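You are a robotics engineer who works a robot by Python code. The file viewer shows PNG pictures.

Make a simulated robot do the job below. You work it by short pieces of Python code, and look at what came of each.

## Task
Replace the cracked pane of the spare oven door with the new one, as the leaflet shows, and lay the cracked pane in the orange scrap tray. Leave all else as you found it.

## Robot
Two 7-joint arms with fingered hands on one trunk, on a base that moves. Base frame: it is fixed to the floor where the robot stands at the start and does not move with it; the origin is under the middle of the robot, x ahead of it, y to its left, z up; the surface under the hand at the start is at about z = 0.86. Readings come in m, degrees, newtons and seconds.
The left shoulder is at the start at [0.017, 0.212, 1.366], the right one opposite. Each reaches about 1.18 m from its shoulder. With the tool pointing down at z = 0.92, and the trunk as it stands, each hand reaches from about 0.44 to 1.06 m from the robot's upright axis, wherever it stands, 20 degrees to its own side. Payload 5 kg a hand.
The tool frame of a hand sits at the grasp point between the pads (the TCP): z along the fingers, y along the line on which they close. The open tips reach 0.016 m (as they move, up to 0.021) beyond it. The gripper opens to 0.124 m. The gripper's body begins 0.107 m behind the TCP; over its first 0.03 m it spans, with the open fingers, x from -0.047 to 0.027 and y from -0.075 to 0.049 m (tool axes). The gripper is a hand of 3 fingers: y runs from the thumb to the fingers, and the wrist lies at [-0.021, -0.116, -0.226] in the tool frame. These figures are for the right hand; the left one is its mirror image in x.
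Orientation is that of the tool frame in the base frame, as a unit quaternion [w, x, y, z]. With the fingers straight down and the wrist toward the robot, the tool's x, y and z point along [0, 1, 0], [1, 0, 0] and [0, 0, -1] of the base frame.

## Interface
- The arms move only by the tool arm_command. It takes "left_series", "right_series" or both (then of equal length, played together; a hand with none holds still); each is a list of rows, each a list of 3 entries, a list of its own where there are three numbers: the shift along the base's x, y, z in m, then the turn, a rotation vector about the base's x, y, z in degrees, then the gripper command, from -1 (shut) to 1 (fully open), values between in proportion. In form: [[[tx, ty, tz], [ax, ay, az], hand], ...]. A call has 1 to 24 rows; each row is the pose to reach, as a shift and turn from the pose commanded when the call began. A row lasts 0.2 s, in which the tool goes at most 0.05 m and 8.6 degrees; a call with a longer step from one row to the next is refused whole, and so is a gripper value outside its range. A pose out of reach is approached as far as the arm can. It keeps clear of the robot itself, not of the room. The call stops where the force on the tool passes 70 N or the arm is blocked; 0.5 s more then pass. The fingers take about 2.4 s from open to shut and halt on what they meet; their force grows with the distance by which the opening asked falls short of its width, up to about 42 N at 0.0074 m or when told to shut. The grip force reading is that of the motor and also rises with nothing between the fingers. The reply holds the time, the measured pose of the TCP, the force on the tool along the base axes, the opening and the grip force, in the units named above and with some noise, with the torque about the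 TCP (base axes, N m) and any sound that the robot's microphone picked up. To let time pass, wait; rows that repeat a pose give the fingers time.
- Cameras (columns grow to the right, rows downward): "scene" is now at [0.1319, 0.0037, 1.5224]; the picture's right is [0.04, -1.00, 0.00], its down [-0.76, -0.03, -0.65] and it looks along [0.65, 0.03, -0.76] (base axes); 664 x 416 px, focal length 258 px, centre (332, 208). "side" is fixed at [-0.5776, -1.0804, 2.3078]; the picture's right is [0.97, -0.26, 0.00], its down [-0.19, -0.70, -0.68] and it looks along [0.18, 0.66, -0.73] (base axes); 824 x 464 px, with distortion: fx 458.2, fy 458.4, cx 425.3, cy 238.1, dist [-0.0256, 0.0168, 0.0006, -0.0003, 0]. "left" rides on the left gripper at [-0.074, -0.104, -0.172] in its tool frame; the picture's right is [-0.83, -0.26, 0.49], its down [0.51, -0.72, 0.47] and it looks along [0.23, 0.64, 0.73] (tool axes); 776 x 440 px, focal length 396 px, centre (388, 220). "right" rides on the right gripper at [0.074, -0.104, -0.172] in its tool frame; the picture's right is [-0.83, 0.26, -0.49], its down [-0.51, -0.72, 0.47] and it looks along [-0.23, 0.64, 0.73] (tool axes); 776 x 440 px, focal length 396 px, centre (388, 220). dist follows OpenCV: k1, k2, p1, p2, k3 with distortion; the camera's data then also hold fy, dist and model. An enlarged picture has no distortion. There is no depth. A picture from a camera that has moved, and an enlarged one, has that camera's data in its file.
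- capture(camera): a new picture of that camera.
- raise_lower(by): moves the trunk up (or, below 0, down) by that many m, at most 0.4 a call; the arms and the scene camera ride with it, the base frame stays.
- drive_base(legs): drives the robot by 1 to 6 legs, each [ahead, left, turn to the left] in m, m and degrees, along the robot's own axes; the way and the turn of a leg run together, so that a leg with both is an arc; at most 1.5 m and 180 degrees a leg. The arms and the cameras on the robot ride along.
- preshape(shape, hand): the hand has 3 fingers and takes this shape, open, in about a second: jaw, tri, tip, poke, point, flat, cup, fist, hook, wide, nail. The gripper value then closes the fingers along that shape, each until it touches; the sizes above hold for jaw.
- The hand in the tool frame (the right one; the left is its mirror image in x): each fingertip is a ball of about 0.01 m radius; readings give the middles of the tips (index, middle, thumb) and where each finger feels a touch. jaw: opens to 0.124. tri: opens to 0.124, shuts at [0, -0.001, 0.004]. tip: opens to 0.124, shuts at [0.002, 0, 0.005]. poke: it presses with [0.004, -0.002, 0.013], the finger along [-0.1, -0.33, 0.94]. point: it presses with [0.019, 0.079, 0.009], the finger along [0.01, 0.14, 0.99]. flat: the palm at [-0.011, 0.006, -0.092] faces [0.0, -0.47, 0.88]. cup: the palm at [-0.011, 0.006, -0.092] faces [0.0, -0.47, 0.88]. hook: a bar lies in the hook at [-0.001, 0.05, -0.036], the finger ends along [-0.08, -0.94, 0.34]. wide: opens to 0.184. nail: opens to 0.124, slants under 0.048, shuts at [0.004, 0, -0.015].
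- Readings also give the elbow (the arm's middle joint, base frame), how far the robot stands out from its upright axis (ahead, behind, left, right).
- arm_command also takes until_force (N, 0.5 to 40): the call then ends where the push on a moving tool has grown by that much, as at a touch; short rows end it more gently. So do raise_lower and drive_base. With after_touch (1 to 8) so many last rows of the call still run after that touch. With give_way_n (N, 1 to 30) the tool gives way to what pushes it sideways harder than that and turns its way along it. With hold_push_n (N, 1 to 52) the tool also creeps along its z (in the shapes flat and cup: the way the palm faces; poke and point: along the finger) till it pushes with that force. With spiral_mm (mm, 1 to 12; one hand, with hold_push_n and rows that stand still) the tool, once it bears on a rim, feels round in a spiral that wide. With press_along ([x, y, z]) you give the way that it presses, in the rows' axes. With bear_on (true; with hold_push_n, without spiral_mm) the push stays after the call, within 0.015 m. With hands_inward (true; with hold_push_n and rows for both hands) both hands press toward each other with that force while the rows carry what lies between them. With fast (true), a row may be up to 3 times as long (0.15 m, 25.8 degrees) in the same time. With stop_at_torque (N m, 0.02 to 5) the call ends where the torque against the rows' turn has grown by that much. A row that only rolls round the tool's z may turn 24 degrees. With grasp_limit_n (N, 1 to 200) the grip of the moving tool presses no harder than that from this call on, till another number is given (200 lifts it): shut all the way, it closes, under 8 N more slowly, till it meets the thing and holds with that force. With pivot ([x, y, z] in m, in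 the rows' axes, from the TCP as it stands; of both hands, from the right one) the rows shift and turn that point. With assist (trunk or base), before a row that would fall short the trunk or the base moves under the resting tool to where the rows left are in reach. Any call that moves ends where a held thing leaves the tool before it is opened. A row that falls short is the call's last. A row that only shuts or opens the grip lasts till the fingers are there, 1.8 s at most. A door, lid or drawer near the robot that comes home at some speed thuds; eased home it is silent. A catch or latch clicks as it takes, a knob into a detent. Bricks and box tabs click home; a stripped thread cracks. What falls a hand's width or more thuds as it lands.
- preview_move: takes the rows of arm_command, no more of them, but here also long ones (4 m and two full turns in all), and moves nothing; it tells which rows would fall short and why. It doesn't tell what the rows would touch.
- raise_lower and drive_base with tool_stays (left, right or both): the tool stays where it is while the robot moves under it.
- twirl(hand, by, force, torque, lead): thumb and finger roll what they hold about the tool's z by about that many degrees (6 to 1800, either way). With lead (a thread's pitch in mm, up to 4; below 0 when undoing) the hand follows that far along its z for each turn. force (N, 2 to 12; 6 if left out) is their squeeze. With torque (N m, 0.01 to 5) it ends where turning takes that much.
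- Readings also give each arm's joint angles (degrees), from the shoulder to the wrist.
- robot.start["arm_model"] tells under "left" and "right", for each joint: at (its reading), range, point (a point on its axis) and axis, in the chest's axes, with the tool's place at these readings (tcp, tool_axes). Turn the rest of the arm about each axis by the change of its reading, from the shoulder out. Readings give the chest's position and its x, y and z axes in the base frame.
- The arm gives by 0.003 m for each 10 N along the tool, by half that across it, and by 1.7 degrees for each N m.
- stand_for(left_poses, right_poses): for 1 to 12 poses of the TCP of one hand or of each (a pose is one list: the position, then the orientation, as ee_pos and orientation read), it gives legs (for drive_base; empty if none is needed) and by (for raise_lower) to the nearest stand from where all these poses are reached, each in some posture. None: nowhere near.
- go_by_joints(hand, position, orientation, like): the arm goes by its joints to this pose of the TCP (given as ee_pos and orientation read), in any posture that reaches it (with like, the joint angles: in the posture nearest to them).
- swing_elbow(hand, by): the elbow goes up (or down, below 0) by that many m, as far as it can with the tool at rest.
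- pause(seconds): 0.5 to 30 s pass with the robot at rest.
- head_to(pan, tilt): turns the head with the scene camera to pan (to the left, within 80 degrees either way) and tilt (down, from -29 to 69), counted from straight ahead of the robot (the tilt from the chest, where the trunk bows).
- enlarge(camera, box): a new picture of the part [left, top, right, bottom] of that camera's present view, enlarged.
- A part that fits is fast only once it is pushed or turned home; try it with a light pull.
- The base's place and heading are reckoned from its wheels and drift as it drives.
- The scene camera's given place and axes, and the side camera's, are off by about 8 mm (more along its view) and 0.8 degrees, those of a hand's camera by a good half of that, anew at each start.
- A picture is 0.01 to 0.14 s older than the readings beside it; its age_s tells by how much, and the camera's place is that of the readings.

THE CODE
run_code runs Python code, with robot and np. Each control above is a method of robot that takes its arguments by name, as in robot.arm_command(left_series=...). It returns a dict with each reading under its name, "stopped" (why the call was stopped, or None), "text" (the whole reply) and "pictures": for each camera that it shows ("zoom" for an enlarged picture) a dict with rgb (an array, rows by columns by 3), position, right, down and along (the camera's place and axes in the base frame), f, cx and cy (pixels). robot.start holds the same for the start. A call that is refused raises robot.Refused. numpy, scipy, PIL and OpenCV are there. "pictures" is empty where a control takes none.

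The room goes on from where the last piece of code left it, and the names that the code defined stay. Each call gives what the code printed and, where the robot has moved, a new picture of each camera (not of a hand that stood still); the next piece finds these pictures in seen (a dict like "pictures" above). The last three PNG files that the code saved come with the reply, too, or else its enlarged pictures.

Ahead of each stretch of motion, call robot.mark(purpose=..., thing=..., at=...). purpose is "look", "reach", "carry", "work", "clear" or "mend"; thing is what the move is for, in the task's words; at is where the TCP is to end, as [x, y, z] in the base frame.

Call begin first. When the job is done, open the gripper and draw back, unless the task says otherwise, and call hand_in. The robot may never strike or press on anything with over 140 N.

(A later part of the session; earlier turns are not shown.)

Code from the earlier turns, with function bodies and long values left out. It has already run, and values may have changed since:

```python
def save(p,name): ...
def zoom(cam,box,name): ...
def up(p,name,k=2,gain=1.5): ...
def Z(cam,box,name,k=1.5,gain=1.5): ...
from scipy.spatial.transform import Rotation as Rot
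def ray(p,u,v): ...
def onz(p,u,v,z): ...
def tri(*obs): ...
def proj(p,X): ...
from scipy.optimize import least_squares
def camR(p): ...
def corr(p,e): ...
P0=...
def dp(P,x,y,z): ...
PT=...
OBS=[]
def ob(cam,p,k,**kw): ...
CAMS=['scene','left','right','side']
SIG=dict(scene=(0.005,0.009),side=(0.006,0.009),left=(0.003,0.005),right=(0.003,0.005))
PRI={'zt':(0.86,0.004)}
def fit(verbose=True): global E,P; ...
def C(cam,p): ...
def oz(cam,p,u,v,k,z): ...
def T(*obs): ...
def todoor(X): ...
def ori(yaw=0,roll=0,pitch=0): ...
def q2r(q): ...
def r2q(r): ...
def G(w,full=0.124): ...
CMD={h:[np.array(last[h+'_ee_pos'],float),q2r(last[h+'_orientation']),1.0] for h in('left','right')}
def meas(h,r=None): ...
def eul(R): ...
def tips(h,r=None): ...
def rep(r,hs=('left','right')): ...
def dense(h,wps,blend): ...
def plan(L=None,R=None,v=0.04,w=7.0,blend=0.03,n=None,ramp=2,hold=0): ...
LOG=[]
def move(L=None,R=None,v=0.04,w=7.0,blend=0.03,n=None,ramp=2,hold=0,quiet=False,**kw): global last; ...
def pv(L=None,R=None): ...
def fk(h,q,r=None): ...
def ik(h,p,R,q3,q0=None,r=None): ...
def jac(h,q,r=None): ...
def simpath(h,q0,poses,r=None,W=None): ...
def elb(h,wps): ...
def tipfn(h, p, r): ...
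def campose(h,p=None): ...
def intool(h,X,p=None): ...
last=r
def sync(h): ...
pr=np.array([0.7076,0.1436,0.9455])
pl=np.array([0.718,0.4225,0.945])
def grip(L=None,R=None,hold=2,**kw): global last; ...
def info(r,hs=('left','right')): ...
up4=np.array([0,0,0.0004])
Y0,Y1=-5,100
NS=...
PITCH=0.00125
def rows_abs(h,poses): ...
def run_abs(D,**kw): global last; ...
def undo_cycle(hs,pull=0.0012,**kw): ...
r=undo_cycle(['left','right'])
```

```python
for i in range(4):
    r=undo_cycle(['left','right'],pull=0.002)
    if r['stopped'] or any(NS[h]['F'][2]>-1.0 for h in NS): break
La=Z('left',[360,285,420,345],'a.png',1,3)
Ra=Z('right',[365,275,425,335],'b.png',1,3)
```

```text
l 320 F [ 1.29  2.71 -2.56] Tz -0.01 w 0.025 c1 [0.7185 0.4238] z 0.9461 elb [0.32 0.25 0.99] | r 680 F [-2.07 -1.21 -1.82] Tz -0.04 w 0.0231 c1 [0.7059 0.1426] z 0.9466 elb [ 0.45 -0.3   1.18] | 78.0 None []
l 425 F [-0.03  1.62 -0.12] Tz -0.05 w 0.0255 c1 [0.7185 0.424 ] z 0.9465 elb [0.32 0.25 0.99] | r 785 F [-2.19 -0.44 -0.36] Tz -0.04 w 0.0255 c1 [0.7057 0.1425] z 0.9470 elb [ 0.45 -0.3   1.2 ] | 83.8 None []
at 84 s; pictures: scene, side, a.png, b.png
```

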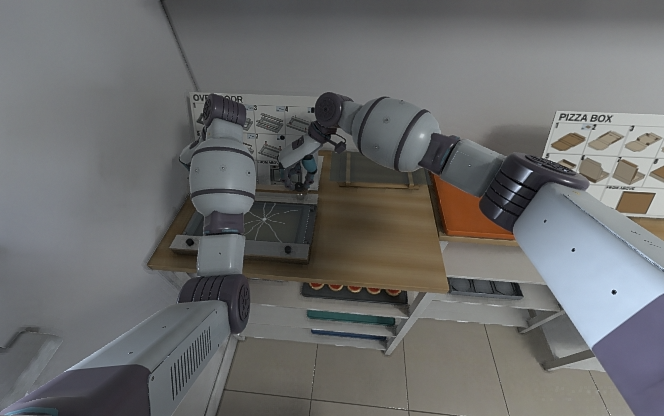

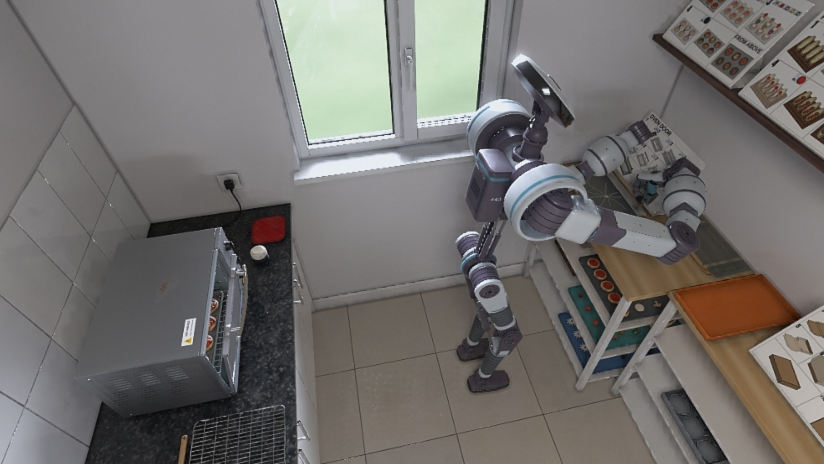

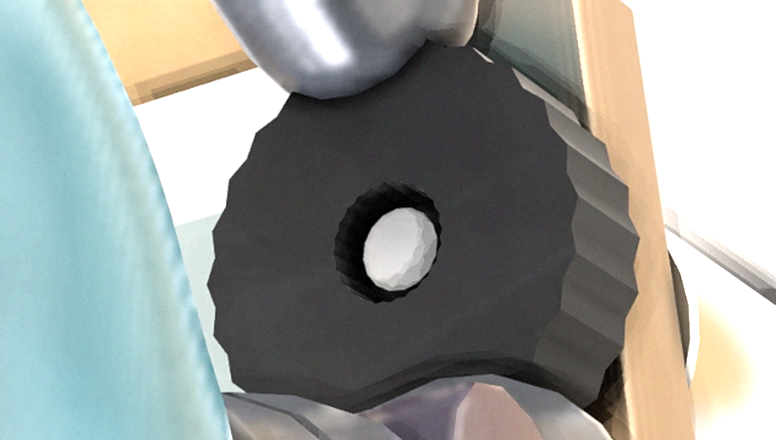

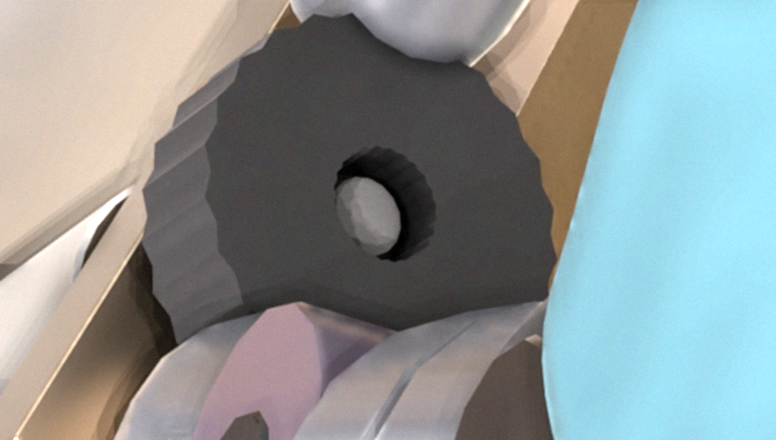

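```python
for r in LOG[-4:]:
    print(r['clock'],*[(h[0],r[h+'_force'],r[h+'_mean force'],r[h+'_ee_pos']) for h in ('left','right')],r['chest position'],r['chest axes'][0])
print(CMD['left'][0],campose('left')[0],CMD['right'][0],campose('right')[0])
print(last['text'])
Sx=Z('scene',[240,165,330,268],'c.png',1.5,1.5)
pc=C('scene',Sx)
for n in ('capR','fNR','fFR','bNR','crack','tNR'): print(n,proj(pc,PT[n](P))*1.5)
```

```text
65.3 ('l', [1.0, 2.8, -0.2], [1.4, 4.08, 0.01], [0.7184, 0.4231, 0.9478]) ('r', [-6.2, -2.5, 0.8], [-5.68, -3.81, -0.48], [0.706, 0.1449, 0.9469]) [-0.0033, 0.0, 1.3692] [0.9836, 0.0, -0.1805]
71.0 ('l', [2.2, 2.1, -2.5], [0.48, 3.17, -2.08], [0.7196, 0.4234, 0.9476]) ('r', [-4.1, -1.7, -0.6], [-4.51, -2.16, -0.67], [0.7057, 0.1424, 0.9482]) [-0.0033, 0.0001, 1.3692] [0.9836, -0.0001, -0.1804]
78.0 ('l', [1.5, 2.0, -2.3], [1.29, 2.71, -2.56], [0.7192, 0.4227, 0.9474]) ('r', [-0.7, 0.1, -3.4], [-2.07, -1.21, -1.82], [0.7076, 0.1426, 0.9489]) [-0.0029, 0.0003, 1.3694] [0.9836, -0.0002, -0.1801]
83.8 ('l', [1.5, 0.8, 0.1], [-0.03, 1.62, -0.12], [0.7206, 0.4231, 0.9488]) ('r', [-1.1, 0.8, -1.3], [-2.19, -0.44, -0.36], [0.706, 0.1424, 0.9486]) [-0.0021, 0.0016, 1.3687] [0.9832, -0.0001, -0.1824]
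[0.7185 0.4238 0.9485] [0.7211 0.4245 0.9487] [0.7059 0.1426 0.949 ] [0.7065 0.1421 0.9479]
clock: 83.8
left_ee_pos: [0.7206, 0.4231, 0.9488]
left_orientation: [0.003, -0.089, 0.996, 0.0]
left_force: [1.5, 0.8, 0.1]
left_mean force: [-0.03, 1.62, -0.12]
left_wrist_torque: [0.0, -0.01, -0.05]
left_grip_width: 0.0255
left_gripper_force: 11.7
left_shape: tip
left_fingertips: [[-0.0023, 0.0211, 0.0044], [0.0131, -0.0023, -0.0709], [0.0003, -0.0233, 0.0033]]
left_touch: [[-0.0011, 0.0137, 0.0047], -, [-0.0011, -0.0147, 0.0025]]
left_joint angles: [45.0, 4.4, 6.2, 84.1, -41.0, -114.0, 73.8]
left_elbow: [0.3155, 0.2534, 0.9926]
right_ee_pos: [0.706, 0.1424, 0.9486]
right_orientation: [0.002, -0.087, 0.996, 0.004]
right_force: [-1.1, 0.8, -1.3]
right_mean force: [-2.19, -0.44, -0.36]
right_wrist_torque: [0.04, 0.02, -0.04]
right_grip_width: 0.0255
right_gripper_force: 12.1
right_shape: tip
right_fingertips: [[0.0018, 0.021, 0.0047], [-0.0131, -0.0034, -0.0717], [0.0018, -0.0224, 0.0033]]
right_touch: [[0.0013, 0.0137, 0.0048], -, [0.0009, -0.0147, 0.0037]]
right_joint angles: [78.0, 15.2, -76.7, 70.9, 96.3, -64.5, -53.5]
right_elbow: [0.4543, -0.3039, 1.1957]
left joints allow a turn about the tool's z of: [290.0, -110.0]
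right joints allow a turn about the tool's z of: [90.0, -120.0]
trunk travel left (down, up): [-0.549, 0.015]
robot x, y, heading: [-0.001, 0.0033, 0.2]
stands out: [0.831, 0.26, 0.481, 0.393]
chest position: [-0.0021, 0.0016, 1.3687]
chest axes: [[0.9832, -0.0001, -0.1824], [0.0001, 1.0, -0.0001], [0.1824, 0.0, 0.9832]]
head pan, tilt: [2.5, 49.5]
stops so far: 1
capR [514.7288 507.1731]
fNR [631.9204 567.3944]
fFR [646.62   482.2013]
bNR [688.6034 238.8814]
crack [372.9899 328.3573]
tNR [637.0098 598.5206]
at 84 s; pictures: c.png
```

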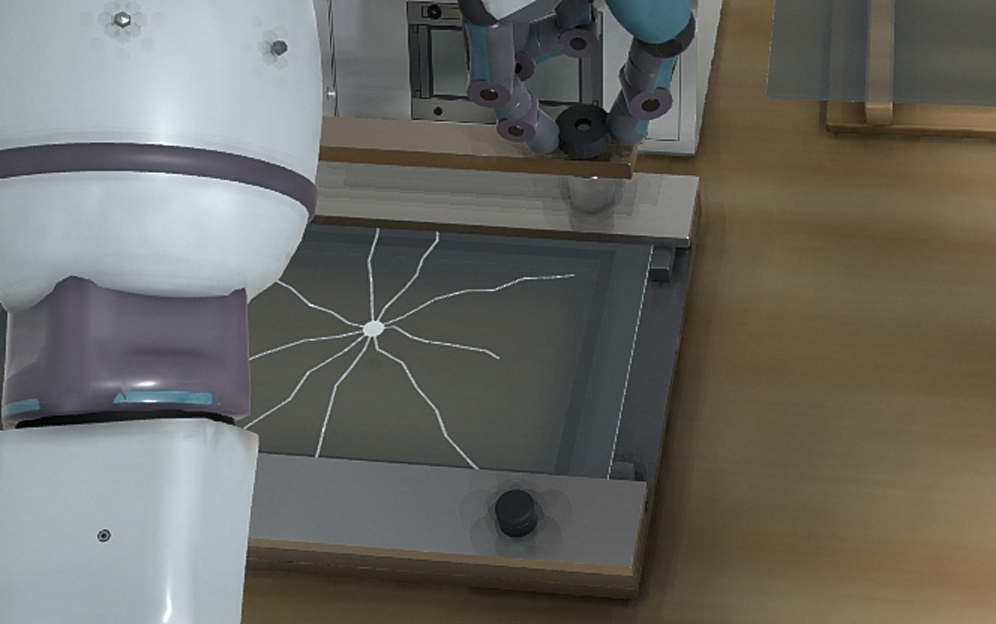

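```python
def confirm(hs):
    D={h:[(CMD[h][0]+[0,0,0.002],CMD[h][1],CMD[h][2])]*4 for h in hs}
    r=run_abs(D); free=[]
    for h in hs:
        F=r[h+'_mean force']; print('   confirm',h,F,r[h+'_force'])
        if F[2]>-1.0: free.append(h)
    return free
def undo(hs,n):
    for i in range(n):
        r=undo_cycle(hs,pull=0.003)
        if r['stopped']: return ['stopped']
        amb=[h for h in hs if NS[h]['F'][2]>-1.0]
        if amb:
            free=confirm(amb)
            if free: return free
    return []
print(undo(['left','right'],5))
La=Z('left',[360,285,420,345],'a.png',1,3)
Ra=Z('right',[365,275,425,335],'b.png',1,3)
```

```text
l 530 F [-0.71 -0.29 -3.61] Tz -0.04 w 0.0232 c1 [0.7184 0.4239] z 0.9469 elb [0.32 0.26 0.99] | r 890 F [-2.44  0.16 -1.72] Tz -0.07 w 0.0223 c1 [0.7055 0.1425] z 0.9474 elb [ 0.45 -0.3   1.19] | 89.9 None []
l 635 F [ 2.48  0.58 -3.36] Tz -0.05 w 0.0234 c1 [0.7187 0.424 ] z 0.9472 elb [0.32 0.25 0.99] | r 995 F [-3.09 -0.92 -1.99] Tz -0.04 w 0.022 c1 [0.7052 0.1424] z 0.9477 elb [ 0.46 -0.3   1.2 ] | 97.0 None []
l 740 F [-0.06 -0.28 -5.32] Tz -0.02 w 0.0244 c1 [0.7186 0.424 ] z 0.9476 elb [0.31 0.26 1.  ] | r 1100 F [-2.86  0.   -1.74] Tz -0.01 w 0.0232 c1 [0.7049 0.1424] z 0.9481 elb [ 0.45 -0.3   1.19] | 103.6 None []
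l 845 F [-1.75  1.23 -5.07] Tz 0.0 w 0.0239 c1 [0.7185 0.4241] z 0.9480 elb [0.31 0.26 0.99] | r 1205 F [-0.79 -0.25 -0.09] Tz 0.02 w 0.0239 c1 [0.7048 0.1424] z 0.9485 elb [ 0.45 -0.3   1.19] | 111.4 None []
   confirm right [-0.32, -0.66, -0.18] [-0.8, -0.7, 0.0]
['right']
at 112 s; pictures: scene, right, side, a.png, b.png
```

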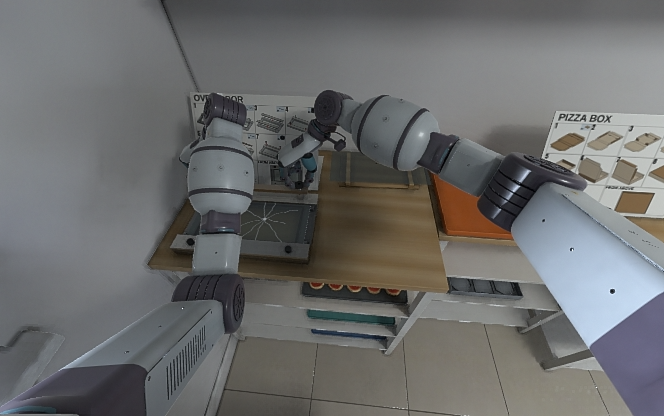

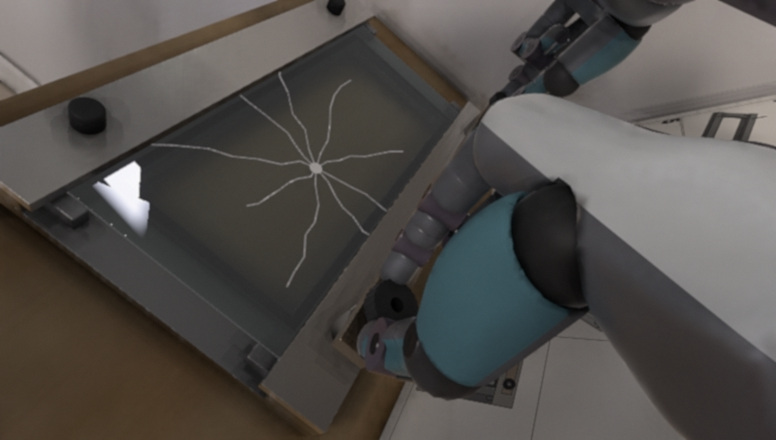

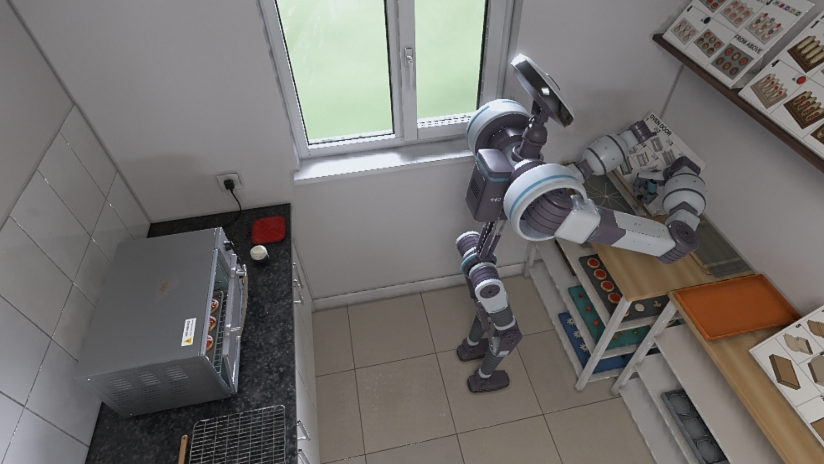

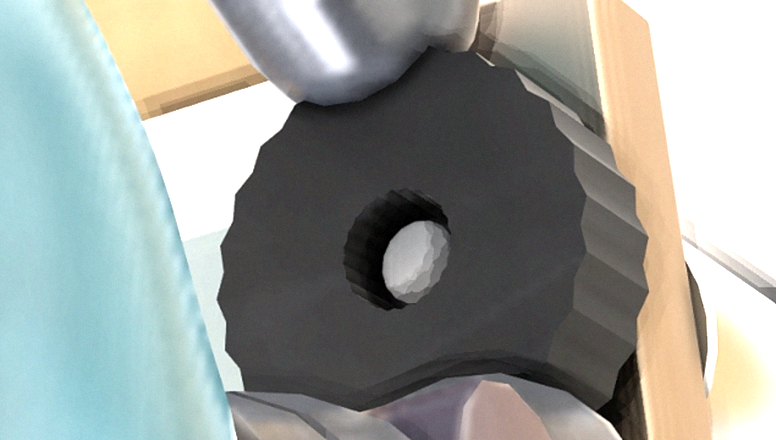

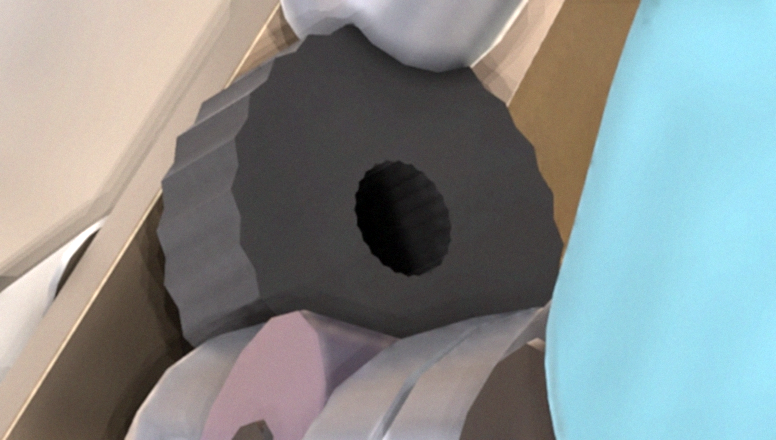

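```python
PARK=dict(nutL=[0.731,-0.08],nutR=[0.723,-0.26],spL=[0.733,-0.03],spR=[0.725,-0.21],capL=[0.735,0.02],capR=[0.727,-0.16])
def poses_of(h,wps,n,**kw):
    out,ends=plan(**{h[0].upper():wps},n=n,**kw); p0,r0,_=CMD[h]
    return [(p0+np.array(t),Rot.from_rotvec(np.radians(a))*r0,g) for t,a,g in out[h+'_series']]
robot.mark(purpose='carry',thing='right knurled nut',at=PARK['nutR']+[0.90])
p=CMD['right'][0]
r=move(R=[(p+[0,0,0.03],ori(98)),([0.70,0.02,0.985],ori(75)),(PARK['nutR']+[0.96],ori(25)),(PARK['nutR']+[0.895],ori(20))],v=[0.015,0.04,0.045,0.035],w=8,blend=[0.012,0.06,0.05],quiet=True); info(r,['right'])
Ra=Z('right',[330,240,460,370],'b.png',1,2.5)
```

```text
right [ 0.7231 -0.2586  0.8961] [19.82 -0.14  0.02] F [-0.5, -0.5, -1.0] T [-0.02, -0.01, -0.01] w 0.0236 gf 12.0 idx [0.0019 0.0201 0.0054] th [-0.0002 -0.023   0.0032] elb [ 0.27 -0.58  1.21]
   > left_touch: [[-0.0018, 0.0141, 0.004], -, [-0.0004, -0.0148, 0.0039]]
   > right_touch: [[0.0002, 0.0127, 0.0047], -, [-0.0025, -0.0154, 0.0031]]
at 117 s; pictures: scene, right, side, b.png
```

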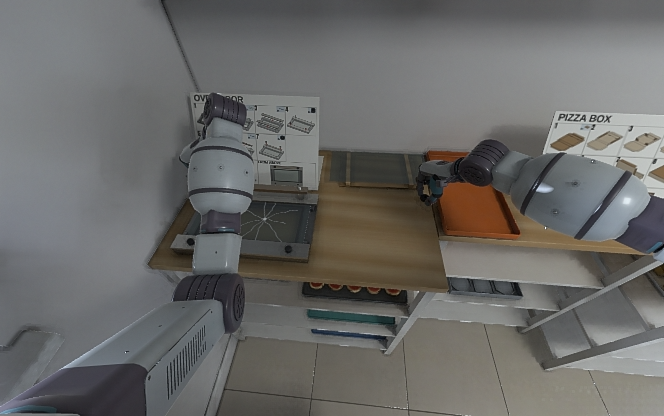

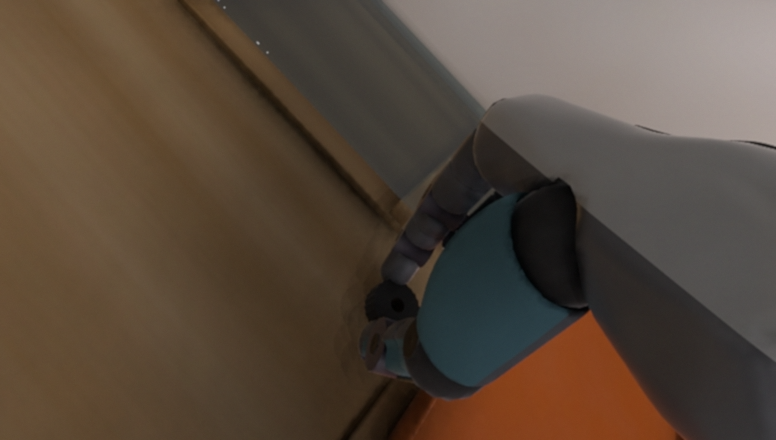

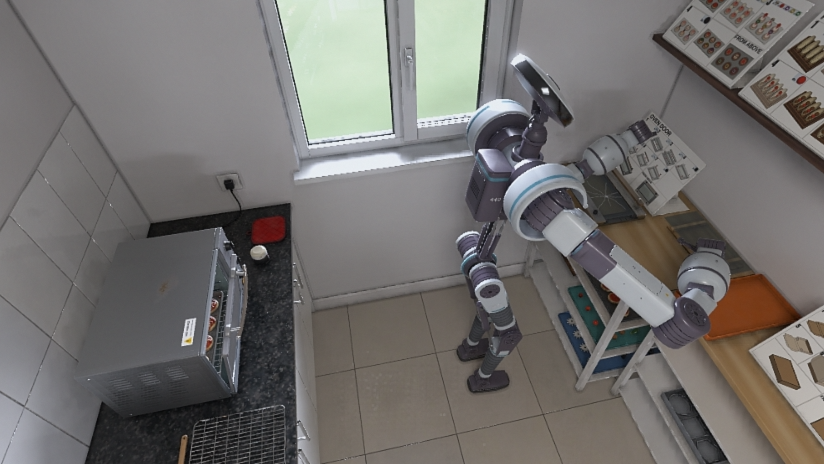

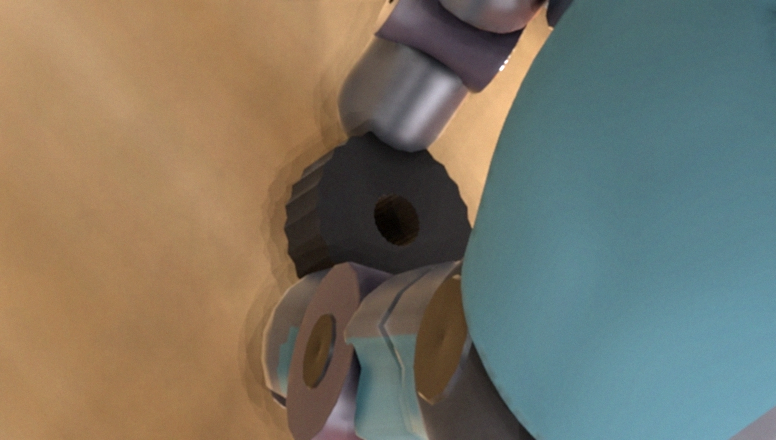

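```python
def down(h,z,f=3,v=0.005,**kw):
    p,Rr,g=CMD[h]; n=max(2,int(np.ceil((p[2]-z)/v)))
    ps=[(np.r_[p[:2],p[2]+(z-p[2])*(i+1)/n],Rr,g) for i in range(n)]
    r=run_abs({h:ps},until_force=f,**kw)
    if r['stopped']:
        m=(meas(h)[0]+campose(h)[0])/2; CMD[h]=[np.r_[p[:2],m[2]],Rr,g]
    print('down',h,r['stopped'],'cam',campose(h)[0],'read',meas(h)[0],'F',r[h+'_force']); return r
robot.mark(purpose='carry',thing='right knurled nut',at=PARK['nutR']+[0.879])
r=down('right',0.872)
PZ={'nutR':CMD['right'][0].copy()}
robot.mark(purpose='clear',thing='right knurled nut',at=CMD['right'][0].tolist())
r=grip(R=G(0.044),hold=0); info(r,['right'])
Ra=Z('right',[330,240,460,370],'b.png',1,2.5)
robot.mark(purpose='work',thing='left knurled nut',at=CMD['left'][0].tolist())
print(undo(['left'],5))
La=Z('left',[360,285,420,345],'a.png',1,3)
```

```text
down right stopped in row 5 (right hand): the force on the tool changed by as much as was asked; the commanded pose now lies on the row's line, as far along as the tool got cam [ 0.7243 -0.2604  0.8753] read [ 0.7242 -0.2589  0.877 ] F [0.1, 0.0, 0.9]
  right [ 0.7236 -0.2601  0.8765] [19.81 -0.25  0.12] F [-0.1, -0.08, 0.74] T [0.02, -0.02, 0.01] w 0.0438 gf 0.0 idx [0.0008 0.032  0.0051] th [ 0.0003 -0.033   0.0029] elb [ 0.28 -0.58  1.2 ]
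   > left_touch: [[-0.0018, 0.014, 0.0046], -, [0.0001, -0.014, 0.004]]
l 950 F [ 1.04  2.52 -3.53] Tz -0.04 w 0.022 c1 [0.7186 0.4243] z 0.9483 elb [0.31 0.26 1.  ] | 125.9 None []
l 1055 F [-0.14 -0.05 -5.31] Tz -0.03 w 0.0259 c1 [0.7186 0.4243] z 0.9487 elb [0.32 0.25 1.  ] | 131.9 None []
l 1160 F [-0.47  0.22  0.12] Tz 0.01 w 0.0247 c1 [0.7185 0.4243] z 0.9490 elb [0.32 0.25 0.99] | 138.4 None []
   confirm left [0.5, -0.64, -0.35] [0.3, -0.6, -0.7]
['left']
at 139 s; pictures: scene, right, left, side, b.png, a.png
```

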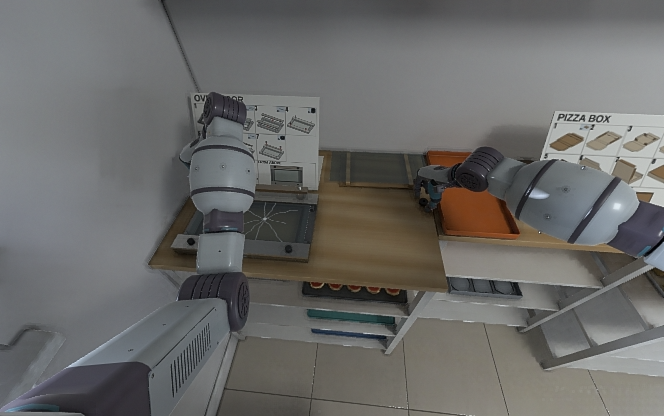

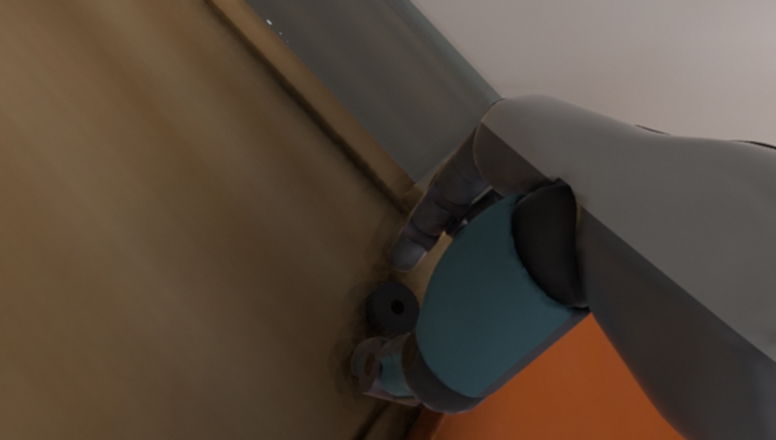

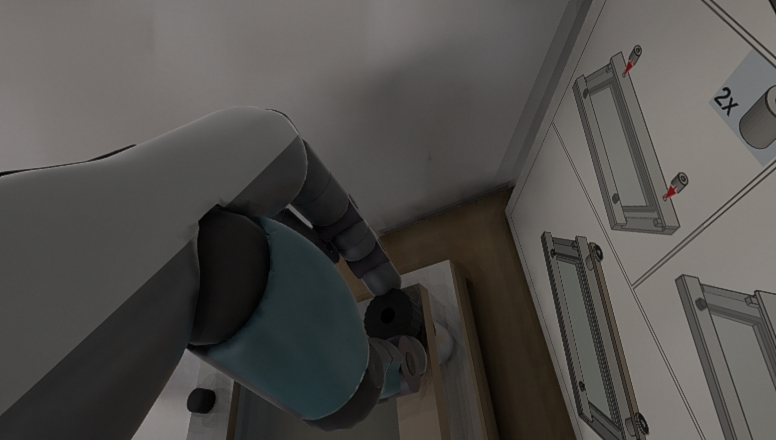

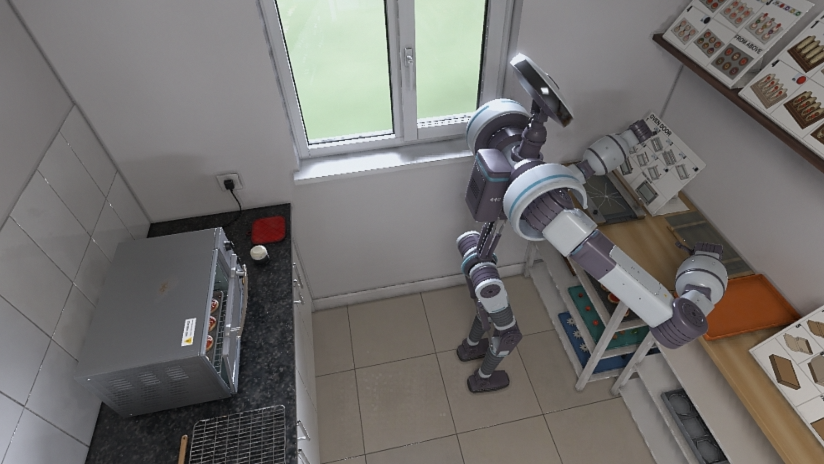

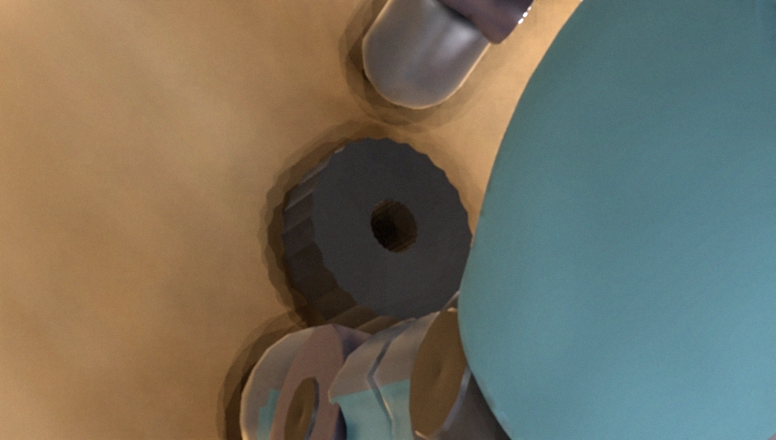

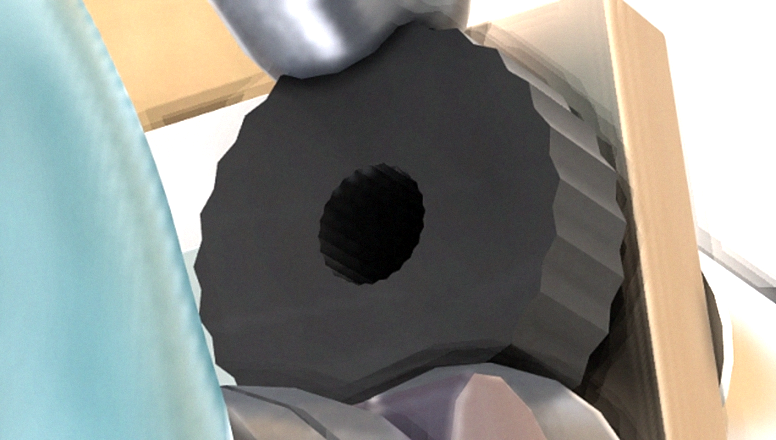

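```python
def locate(h,p,u,v,k,z): return oz(h,p,u,v,k,z)
ZT=0.861
print('nutR parked',oz('right',Ra,394,225,1,ZT+0.0144))
ITEM={'nutR':oz('right',Ra,394,225,1,ZT+0.0144)}
robot.mark(purpose='carry',thing='left knurled nut',at=PARK['nutL']+[0.89])
p=CMD['left'][0]; q_=CMD['right'][0]
wl=[(p+[0,0,0.03],ori(98)),([0.70,0.24,0.99],ori(50)),(PARK['nutL']+[0.97],ori(-10)),(PARK['nutL']+[0.888],ori(-15))]
elb('left',wl)
wr=[(q_+[0,0,0.02],ori(20)),(q_+[0,-0.005,0.06],ori(20)),(q_+[-0.005,-0.02,0.09],ori(15)),(q_+[-0.006,-0.022,0.092],ori(15))]
out,_=plan(L=wl,R=wr,v=[0.015,0.045,0.045,0.035],w=8,blend=[0.012,0.06,0.05]); print(len(out['left_series']))
pv(L=wl,R=wr)
```

```text
nutR parked [ 0.7219 -0.2631  0.8754]
   left [  45.    5.    6.   85.  -41. -115.   72.] elbow [0.32  0.258 1.001] wrist [0.716 0.307 1.195]
   left [  46.    5.    5.   86.  -40. -116.   70.] elbow [0.324 0.261 1.004] wrist [0.714 0.307 1.21 ]
   left [  40.    4.   -2.   98.  -34. -112.   57.] elbow [0.285 0.243 0.973] wrist [0.657 0.227 1.213]
   left [  36.    3.   -8.  105.  -26. -108.   44.] elbow [0.257 0.232 0.955] wrist [0.609 0.165 1.216]
   left [ 36.  -1. -18. 104. -15. -99.  32.] elbow [0.259 0.196 0.956] wrist [0.599 0.06  1.206]
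   left [ 41.  -5. -26.  94.  -1. -89.  18.] elbow [0.288 0.157 0.978] wrist [ 0.621 -0.039  1.196]
   left [ 39.  -4. -27.  92.   0. -84.  16.] elbow [0.274 0.167 0.968] wrist [ 0.623 -0.034  1.155]
   left [ 37.  -3. -27.  90.   2. -79.  14.] elbow [0.263 0.175 0.959] wrist [ 0.625 -0.029  1.114]
21
every row is in reach
left fingertips at the last pose, as now bent (base frame): [[0.752, -0.088, 0.883], [0.732, -0.067, 0.959], [0.711, -0.075, 0.885]]
right fingertips at the last pose, as now bent (base frame): [[0.749, -0.272, 0.965], [0.717, -0.294, 1.026], [0.686, -0.289, 0.966]]
at 139 s; pictures: scene, side
```

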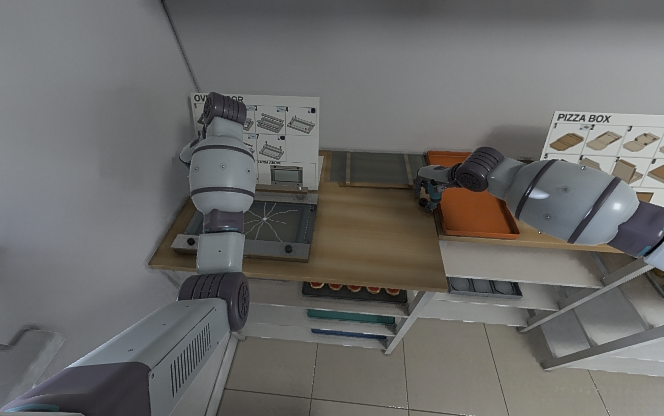

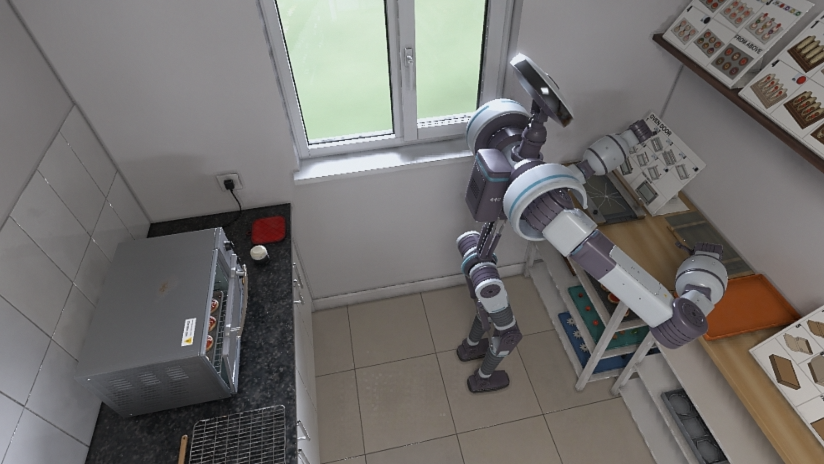

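```python
r=move(L=wl,R=wr,v=[0.015,0.045,0.045,0.035],w=8,blend=[0.012,0.06,0.05],quiet=True); info(r)
if not r['stopped']:
    r=down('left',0.872,f=2.5,v=0.004); PZ['nutL']=CMD['left'][0].copy()
    robot.mark(purpose='clear',thing='left knurled nut',at=CMD['left'][0].tolist())
    r=grip(L=G(0.044),hold=0); info(r,['left'])
    La=Z('left',[325,250,455,380],'a.png',1,2.5)
Sa=Z('scene',[195,172,245,205],'b.png',1.5,1.5)
Sb=Z('scene',[270,172,320,205],'c.png',1.5,1.5)
```

```text
left [ 0.7327 -0.08    0.8882] [-14.97  -0.19  -0.13] F [0.1, 0.2, 0.2] T [0.03, 0.03, 0.0] w 0.0265 gf 12.0 idx [-0.0021  0.0211  0.0049] th [-0.0002 -0.0223  0.0029] elb [0.33 0.28 1.02]
  right [ 0.7185 -0.2812  0.9679] [14.96 -0.29 -0.12] F [1.2, -0.5, 0.3] T [-0.02, 0.02, -0.03] w 0.0468 gf 0.1 idx [0.0007 0.0317 0.0043] th [ 0.0003 -0.033   0.0029] elb [ 0.26 -0.6   1.23]
   > left_touch: [[-0.0006, 0.0149, 0.004], -, [-0.001, -0.0135, 0.0035]]
down left stopped in row 5 (left hand): the force on the tool changed by as much as was asked; the commanded pose now lies on the row's line, as far along as the tool got cam [ 0.7323 -0.0801  0.8755] read [ 0.7314 -0.08    0.8754] F [-0.1, 0.1, 1.5]
  left [ 0.7325 -0.0799  0.8758] [-15.04  -0.16  -0.2 ] F [-0.23, -0.17, 0.78] T [0.03, 0.0, 0.0] w 0.0481 gf 6.5 idx [-0.0013  0.0327  0.0051] th [ 0.0008 -0.033   0.0035] elb [0.33 0.29 1.01]
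   > left_touch: [[-0.0048, 0.036, 0.0157], -, -]
at 147 s; pictures: scene, right, left, side, a.png, b.png, c.png
```

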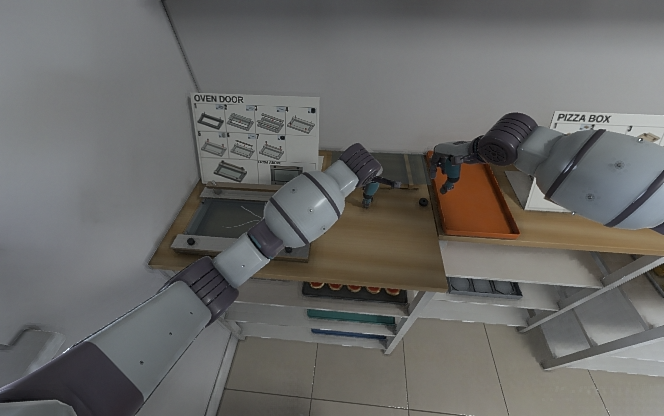

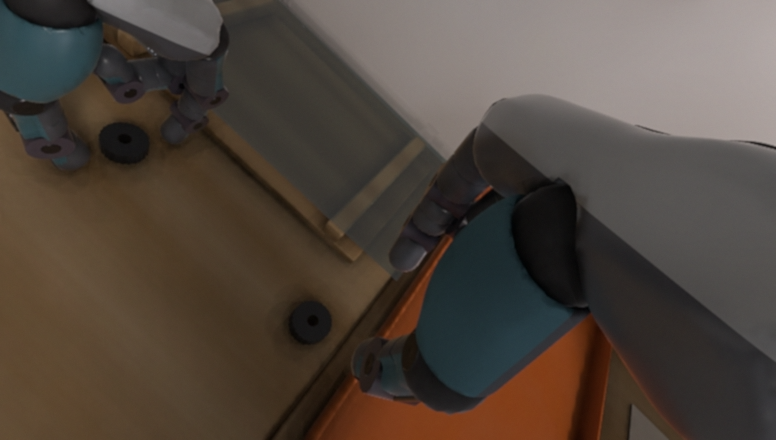

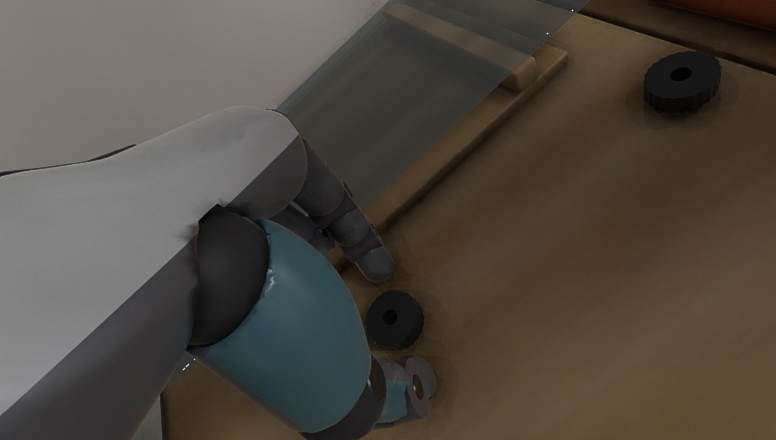

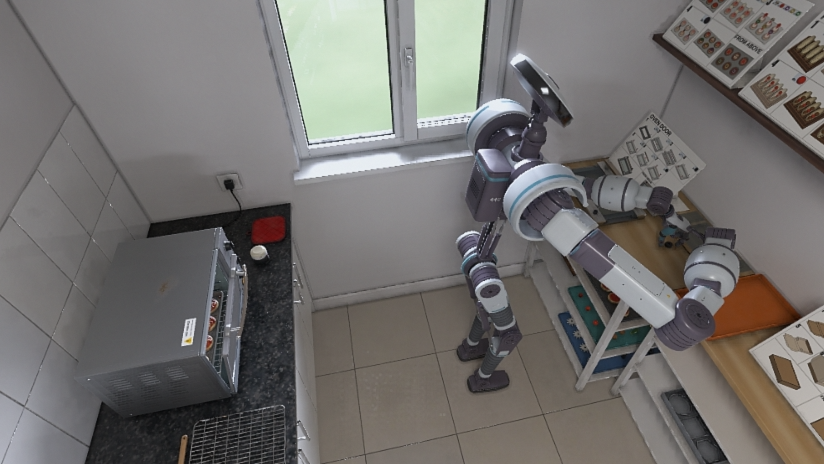

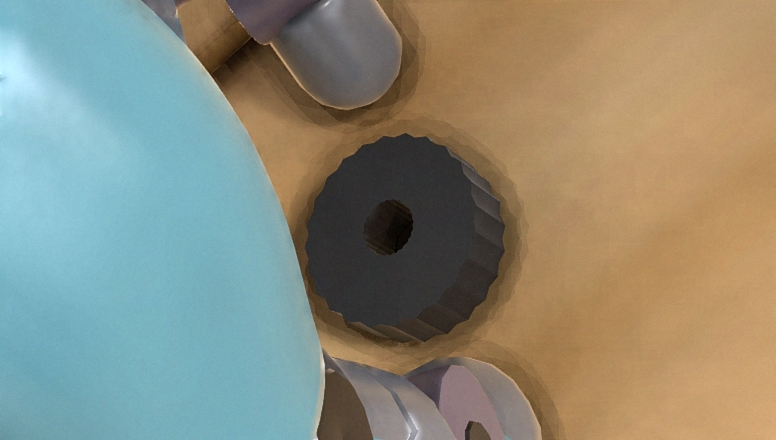

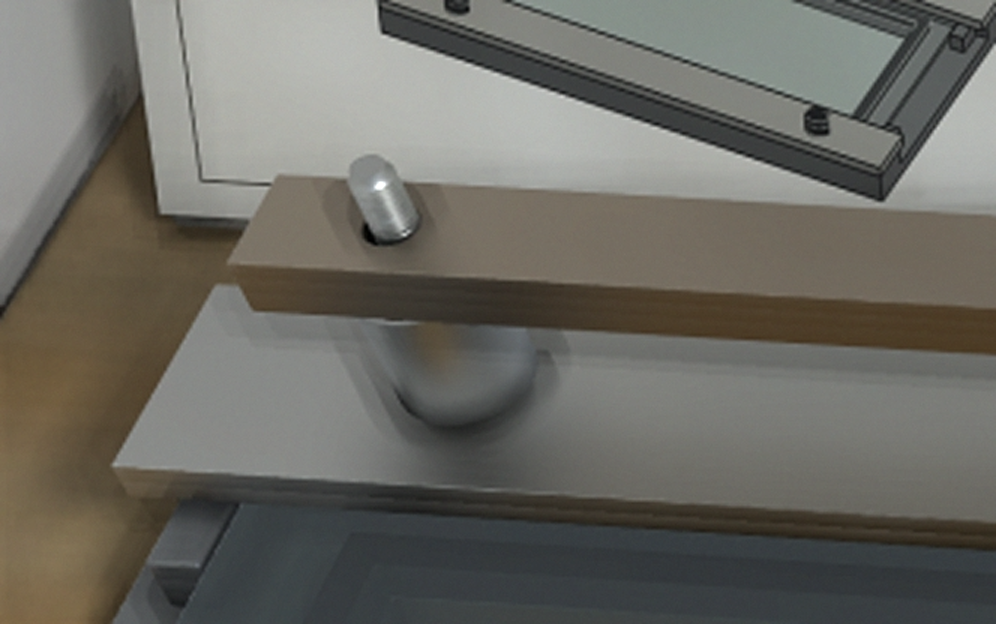

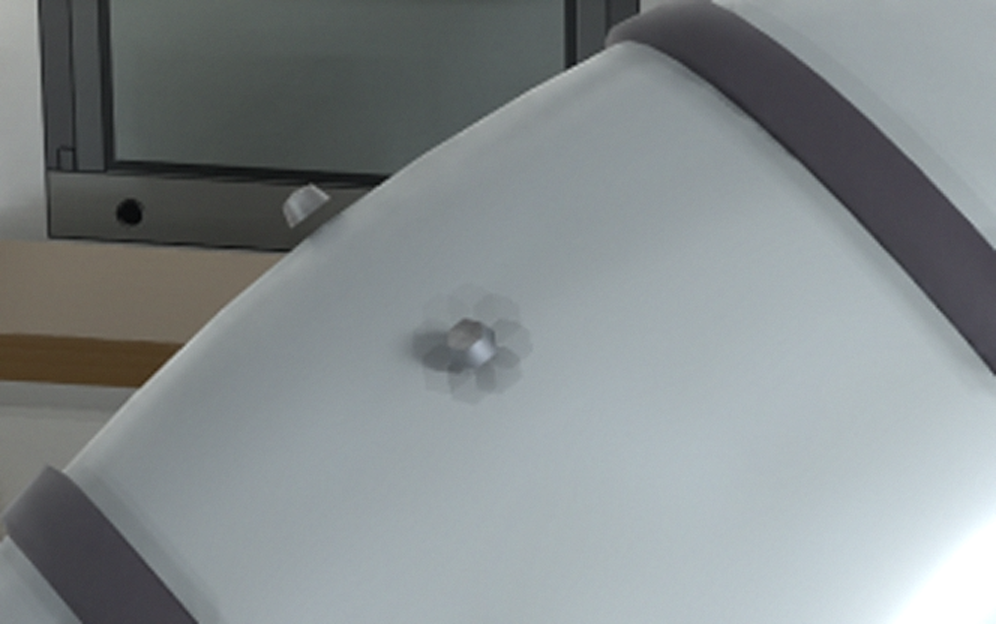

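```python
def toolpt(h,p,t):
    pp,Rt=campose(h,p); X=pp+Rt.apply(t); return lambda P:X
PT['tnL']=toolpt('left',La,[-0.0008,0.0,0.0013]); ob('left',La,1,tnL=(388,227))
PRI['zt']=(0.860,0.0004)
def vkey(cam,p): return (cam,)+tuple(np.round(np.r_[p['position'],p['along']],4))
TOOLPTS=('ftL','ftR','tnL')
def fit(verbose=True):
    global P,E,EV
    keys=list(P0); views=sorted({vkey(o[0],o[1]) for o in OBS if o[0]!='side' and o[4] not in TOOLPTS})
    nk=len(keys); nc=6*len(CAMS)
    def unpack(x):
        return dict(zip(keys,x[:nk])),{c:x[nk+6*i:nk+6*i+6] for i,c in enumerate(CAMS)},{v:x[nk+nc+6*i:nk+nc+6*i+6] for i,v in enumerate(views)}
    groups={}
    for i,o in enumerate(OBS): groups.setdefault((id(o[1]),o[4] in TOOLPTS),[]).append(i)
    def res(x):
        P,E,EV=unpack(x); r=np.zeros((len(OBS),2)); cache={}
        for (pid,tp),idx in groups.items():
            cam,p=OBS[idx[0]][:2]; e=E[cam]+(0 if tp or cam=='side' else EV[vkey(cam,p)]); pc=corr(p,e)
            for i in idx:
                _,_,u,v,n=OBS[i]
                if n not in cache: cache[n]=PT[n](P)
                X=cache[n]; d=np.linalg.norm(X-pc['position']); r[i]=(proj(pc,X)-[u,v])/p['f']*d/(0.0004 if cam!='side' else 0.0008)
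        r=list(r.ravel())
        for c in CAMS: r+=list(E[c][:3]/SIG[c][0])+list(E[c][3:]/SIG[c][1])
        for v in views: r+=list(EV[v][:3]/0.0012)+list(EV[v][3:]/(0.003 if v[0]!='scene' else 0.001))
        for k in keys:
            m,s=PRI.get(k,(P0[k],0.1)); r.append((P[k]-m)/s)
        return np.array(r)
    x0=np.r_[[P.get(k,P0[k]) for k in keys],np.concatenate([E[c] for c in CAMS]),np.zeros(6*len(views))]
    s=least_squares(res,x0,loss='soft_l1',f_scale=2,x_scale=0.01,max_nfev=30); P,E,EV=unpack(s.x)
    sd=np.sqrt(np.diag(np.linalg.inv(s.jac.T@s.jac)))
    if verbose:
        print(' '.join(f'{k}={P[k]:.4f}({sd[i]*1000:.1f})' for i,k in enumerate(keys)))
        for c in CAMS: print(c,E[c][:3]*1000,np.degrees(E[c][3:]))
        r=res(s.x)[:2*len(OBS)].reshape(-1,2)
        print('rms',r.std(),[(o[0],o[4],rr.round(1).tolist()) for o,rr in zip(OBS,r) if abs(rr).max()>2.5])
P0['oy']=0;PRI['oy']=(0,0.0015)
fit()
for n in ('nutL','nutR','capL','capR'): print(n,PT[n](P))
ITEM['nutL']=oz('left',La,388,227,1,0.8744); print(ITEM, intool('left',ITEM['nutL'],La))
print('nutR seen by left',oz('left',seen['left'],681,75,1,0.8744),'by right',oz('right',seen['right'],312,320,1,0.8744),'nutL by right',oz('right',seen['right'],125,138,1,0.8744))
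```

```text
cx=0.6131(0.7) cy=0.2870(0.6) yaw=-0.0423(2.0) a=0.1954(0.4) b=0.1202(0.3) w=0.0447(0.2) zs=0.8891(0.5) sy=0.1406(0.3) sx=0.1013(0.3) zn=0.9413(0.6) zc=0.9019(0.7) px=0.1017(0.4) py=0.1401(0.4) zt=0.8602(0.4) hl=0.1653(0.4) hw=0.0106(0.1) zh=0.9270(0.6) th=0.0109(0.3) ts=0.0068(0.5) zb=0.8702(0.9) pa=0.1750(100.0) zp=0.8819(0.7) crx=0.0078(0.4) cry=-0.0418(0.3) rw=0.0361(0.6) xA=-0.0329(0.4) yA=0.0788(0.3) xB=0.0528(0.4) yB=0.0483(0.3) xC=0.0517(0.3) yC=-0.1381(0.4) xD=-0.0053(0.4) yD=-0.1100(0.4) oy=0.0015(0.8) oz=0.0018(1.0)
scene [-4.1096  1.4705 11.827 ] [-0.1256 -0.4498  0.0705]
left [-3.5298 -6.5884  7.5021] [-0.163  -0.0293  0.2346]
right [0.1433 1.2731 0.5819] [-0.15    0.0113  0.1384]
side [-0.4893 -1.4856  2.9943] [-0.3103 -0.5877  0.0451]
rms 0.7761363102697544 [('left', 'hNL', [-0.8, 3.9])]
nutL [0.7202 0.4232 0.9413]
nutR [0.7083 0.1422 0.9413]
capL [0.5174 0.4313 0.9019]
capR [0.5056 0.1513 0.9019]
{'nutR': array([ 0.7219, -0.2631,  0.8754]), 'nutL': array([ 0.7321, -0.0805,  0.8744])} [-0.0007 -0.0002  0.0014]
nutR seen by left [ 0.7236 -0.2619  0.8744] by right [ 0.7234 -0.2631  0.8744] nutL by right [ 0.7323 -0.0824  0.8744]
at 147 s; pictures: none, as the robot has not moved
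```

```python
DY=np.degrees(P['yaw'])
def D(x,y,z): return dp(P,x,y,z)
print(last['left_joint angles'],last['right_joint angles'])
pL=CMD['left'][0]
wl=[(pL+[0,0,0.06],ori(-15)),([0.72,0.1,0.99],ori(-10,3)),(D(P['sx'],0.156,0.99),ori(DY,10)),(D(P['sx'],0.156,0.9315),ori(DY,10))]
elb('left',wl+[(D(-P['px'],0.14,0.905),ori(8)),(D(-0.098,0.165,0.9),ori(DY,10)),(D(0,0.186,0.885),ori(DY,17))])
```

```text
[48.2, 12.2, -49.0, 88.7, 16.1, -74.3, 34.6] [69.0, 58.2, -70.8, 102.5, 52.8, -54.1, 34.4]
   left [ 50.  12. -48.  91.  17. -78.  35.] elbow [0.336 0.288 1.02 ] wrist [ 0.625 -0.029  1.131]
   left [ 51.  12. -48.  93.  18. -81.  34.] elbow [0.345 0.288 1.028] wrist [ 0.625 -0.029  1.161]
   left [ 50.  20. -44. 100.  21. -84.  33.] elbow [0.33  0.352 1.035] wrist [0.616 0.05  1.189]
   left [ 49.  27. -40. 105.  25. -86.  32.] elbow [0.311 0.413 1.048] wrist [0.608 0.129 1.216]
   left [ 45.  41. -32. 106.  31. -81.  26.] elbow [0.255 0.51  1.078] wrist [0.605 0.277 1.217]
   left [ 41.  52. -26. 100.  37. -73.  19.] elbow [0.2   0.579 1.12 ] wrist [0.604 0.425 1.216]
   left [ 39.  51. -26.  99.  36. -71.  20.] elbow [0.194 0.575 1.111] wrist [0.604 0.425 1.187]
   left [ 37.  50. -27.  98.  34. -68.  20.] elbow [0.19  0.571 1.101] wrist [0.604 0.425 1.157]
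   left [ 21.  58. -20. 111.  35. -66.  33.] elbow [0.1   0.614 1.119] wrist [0.503 0.431 1.144]
   left [ -1.  67.  -8. 123.  33. -60.  49.] elbow [0.014 0.65  1.171] wrist [0.4   0.436 1.131]
   left [  0.  68. -10. 122.  32. -59.  44.] elbow [0.02  0.655 1.183] wrist [0.403 0.44  1.129]
   left [  2.  70. -13. 121.  31. -58.  39.] elbow [0.025 0.659 1.194] wrist [0.406 0.443 1.126]
   left [ 13.  64. -19. 115.  29. -62.  32.] elbow [0.06  0.637 1.149] wrist [0.455 0.437 1.117]
   left [ 21.  58. -23. 109.  26. -65.  27.] elbow [0.099 0.613 1.117] wrist [0.503 0.432 1.107]
at 147 s; pictures: none, as the robot has not moved
```

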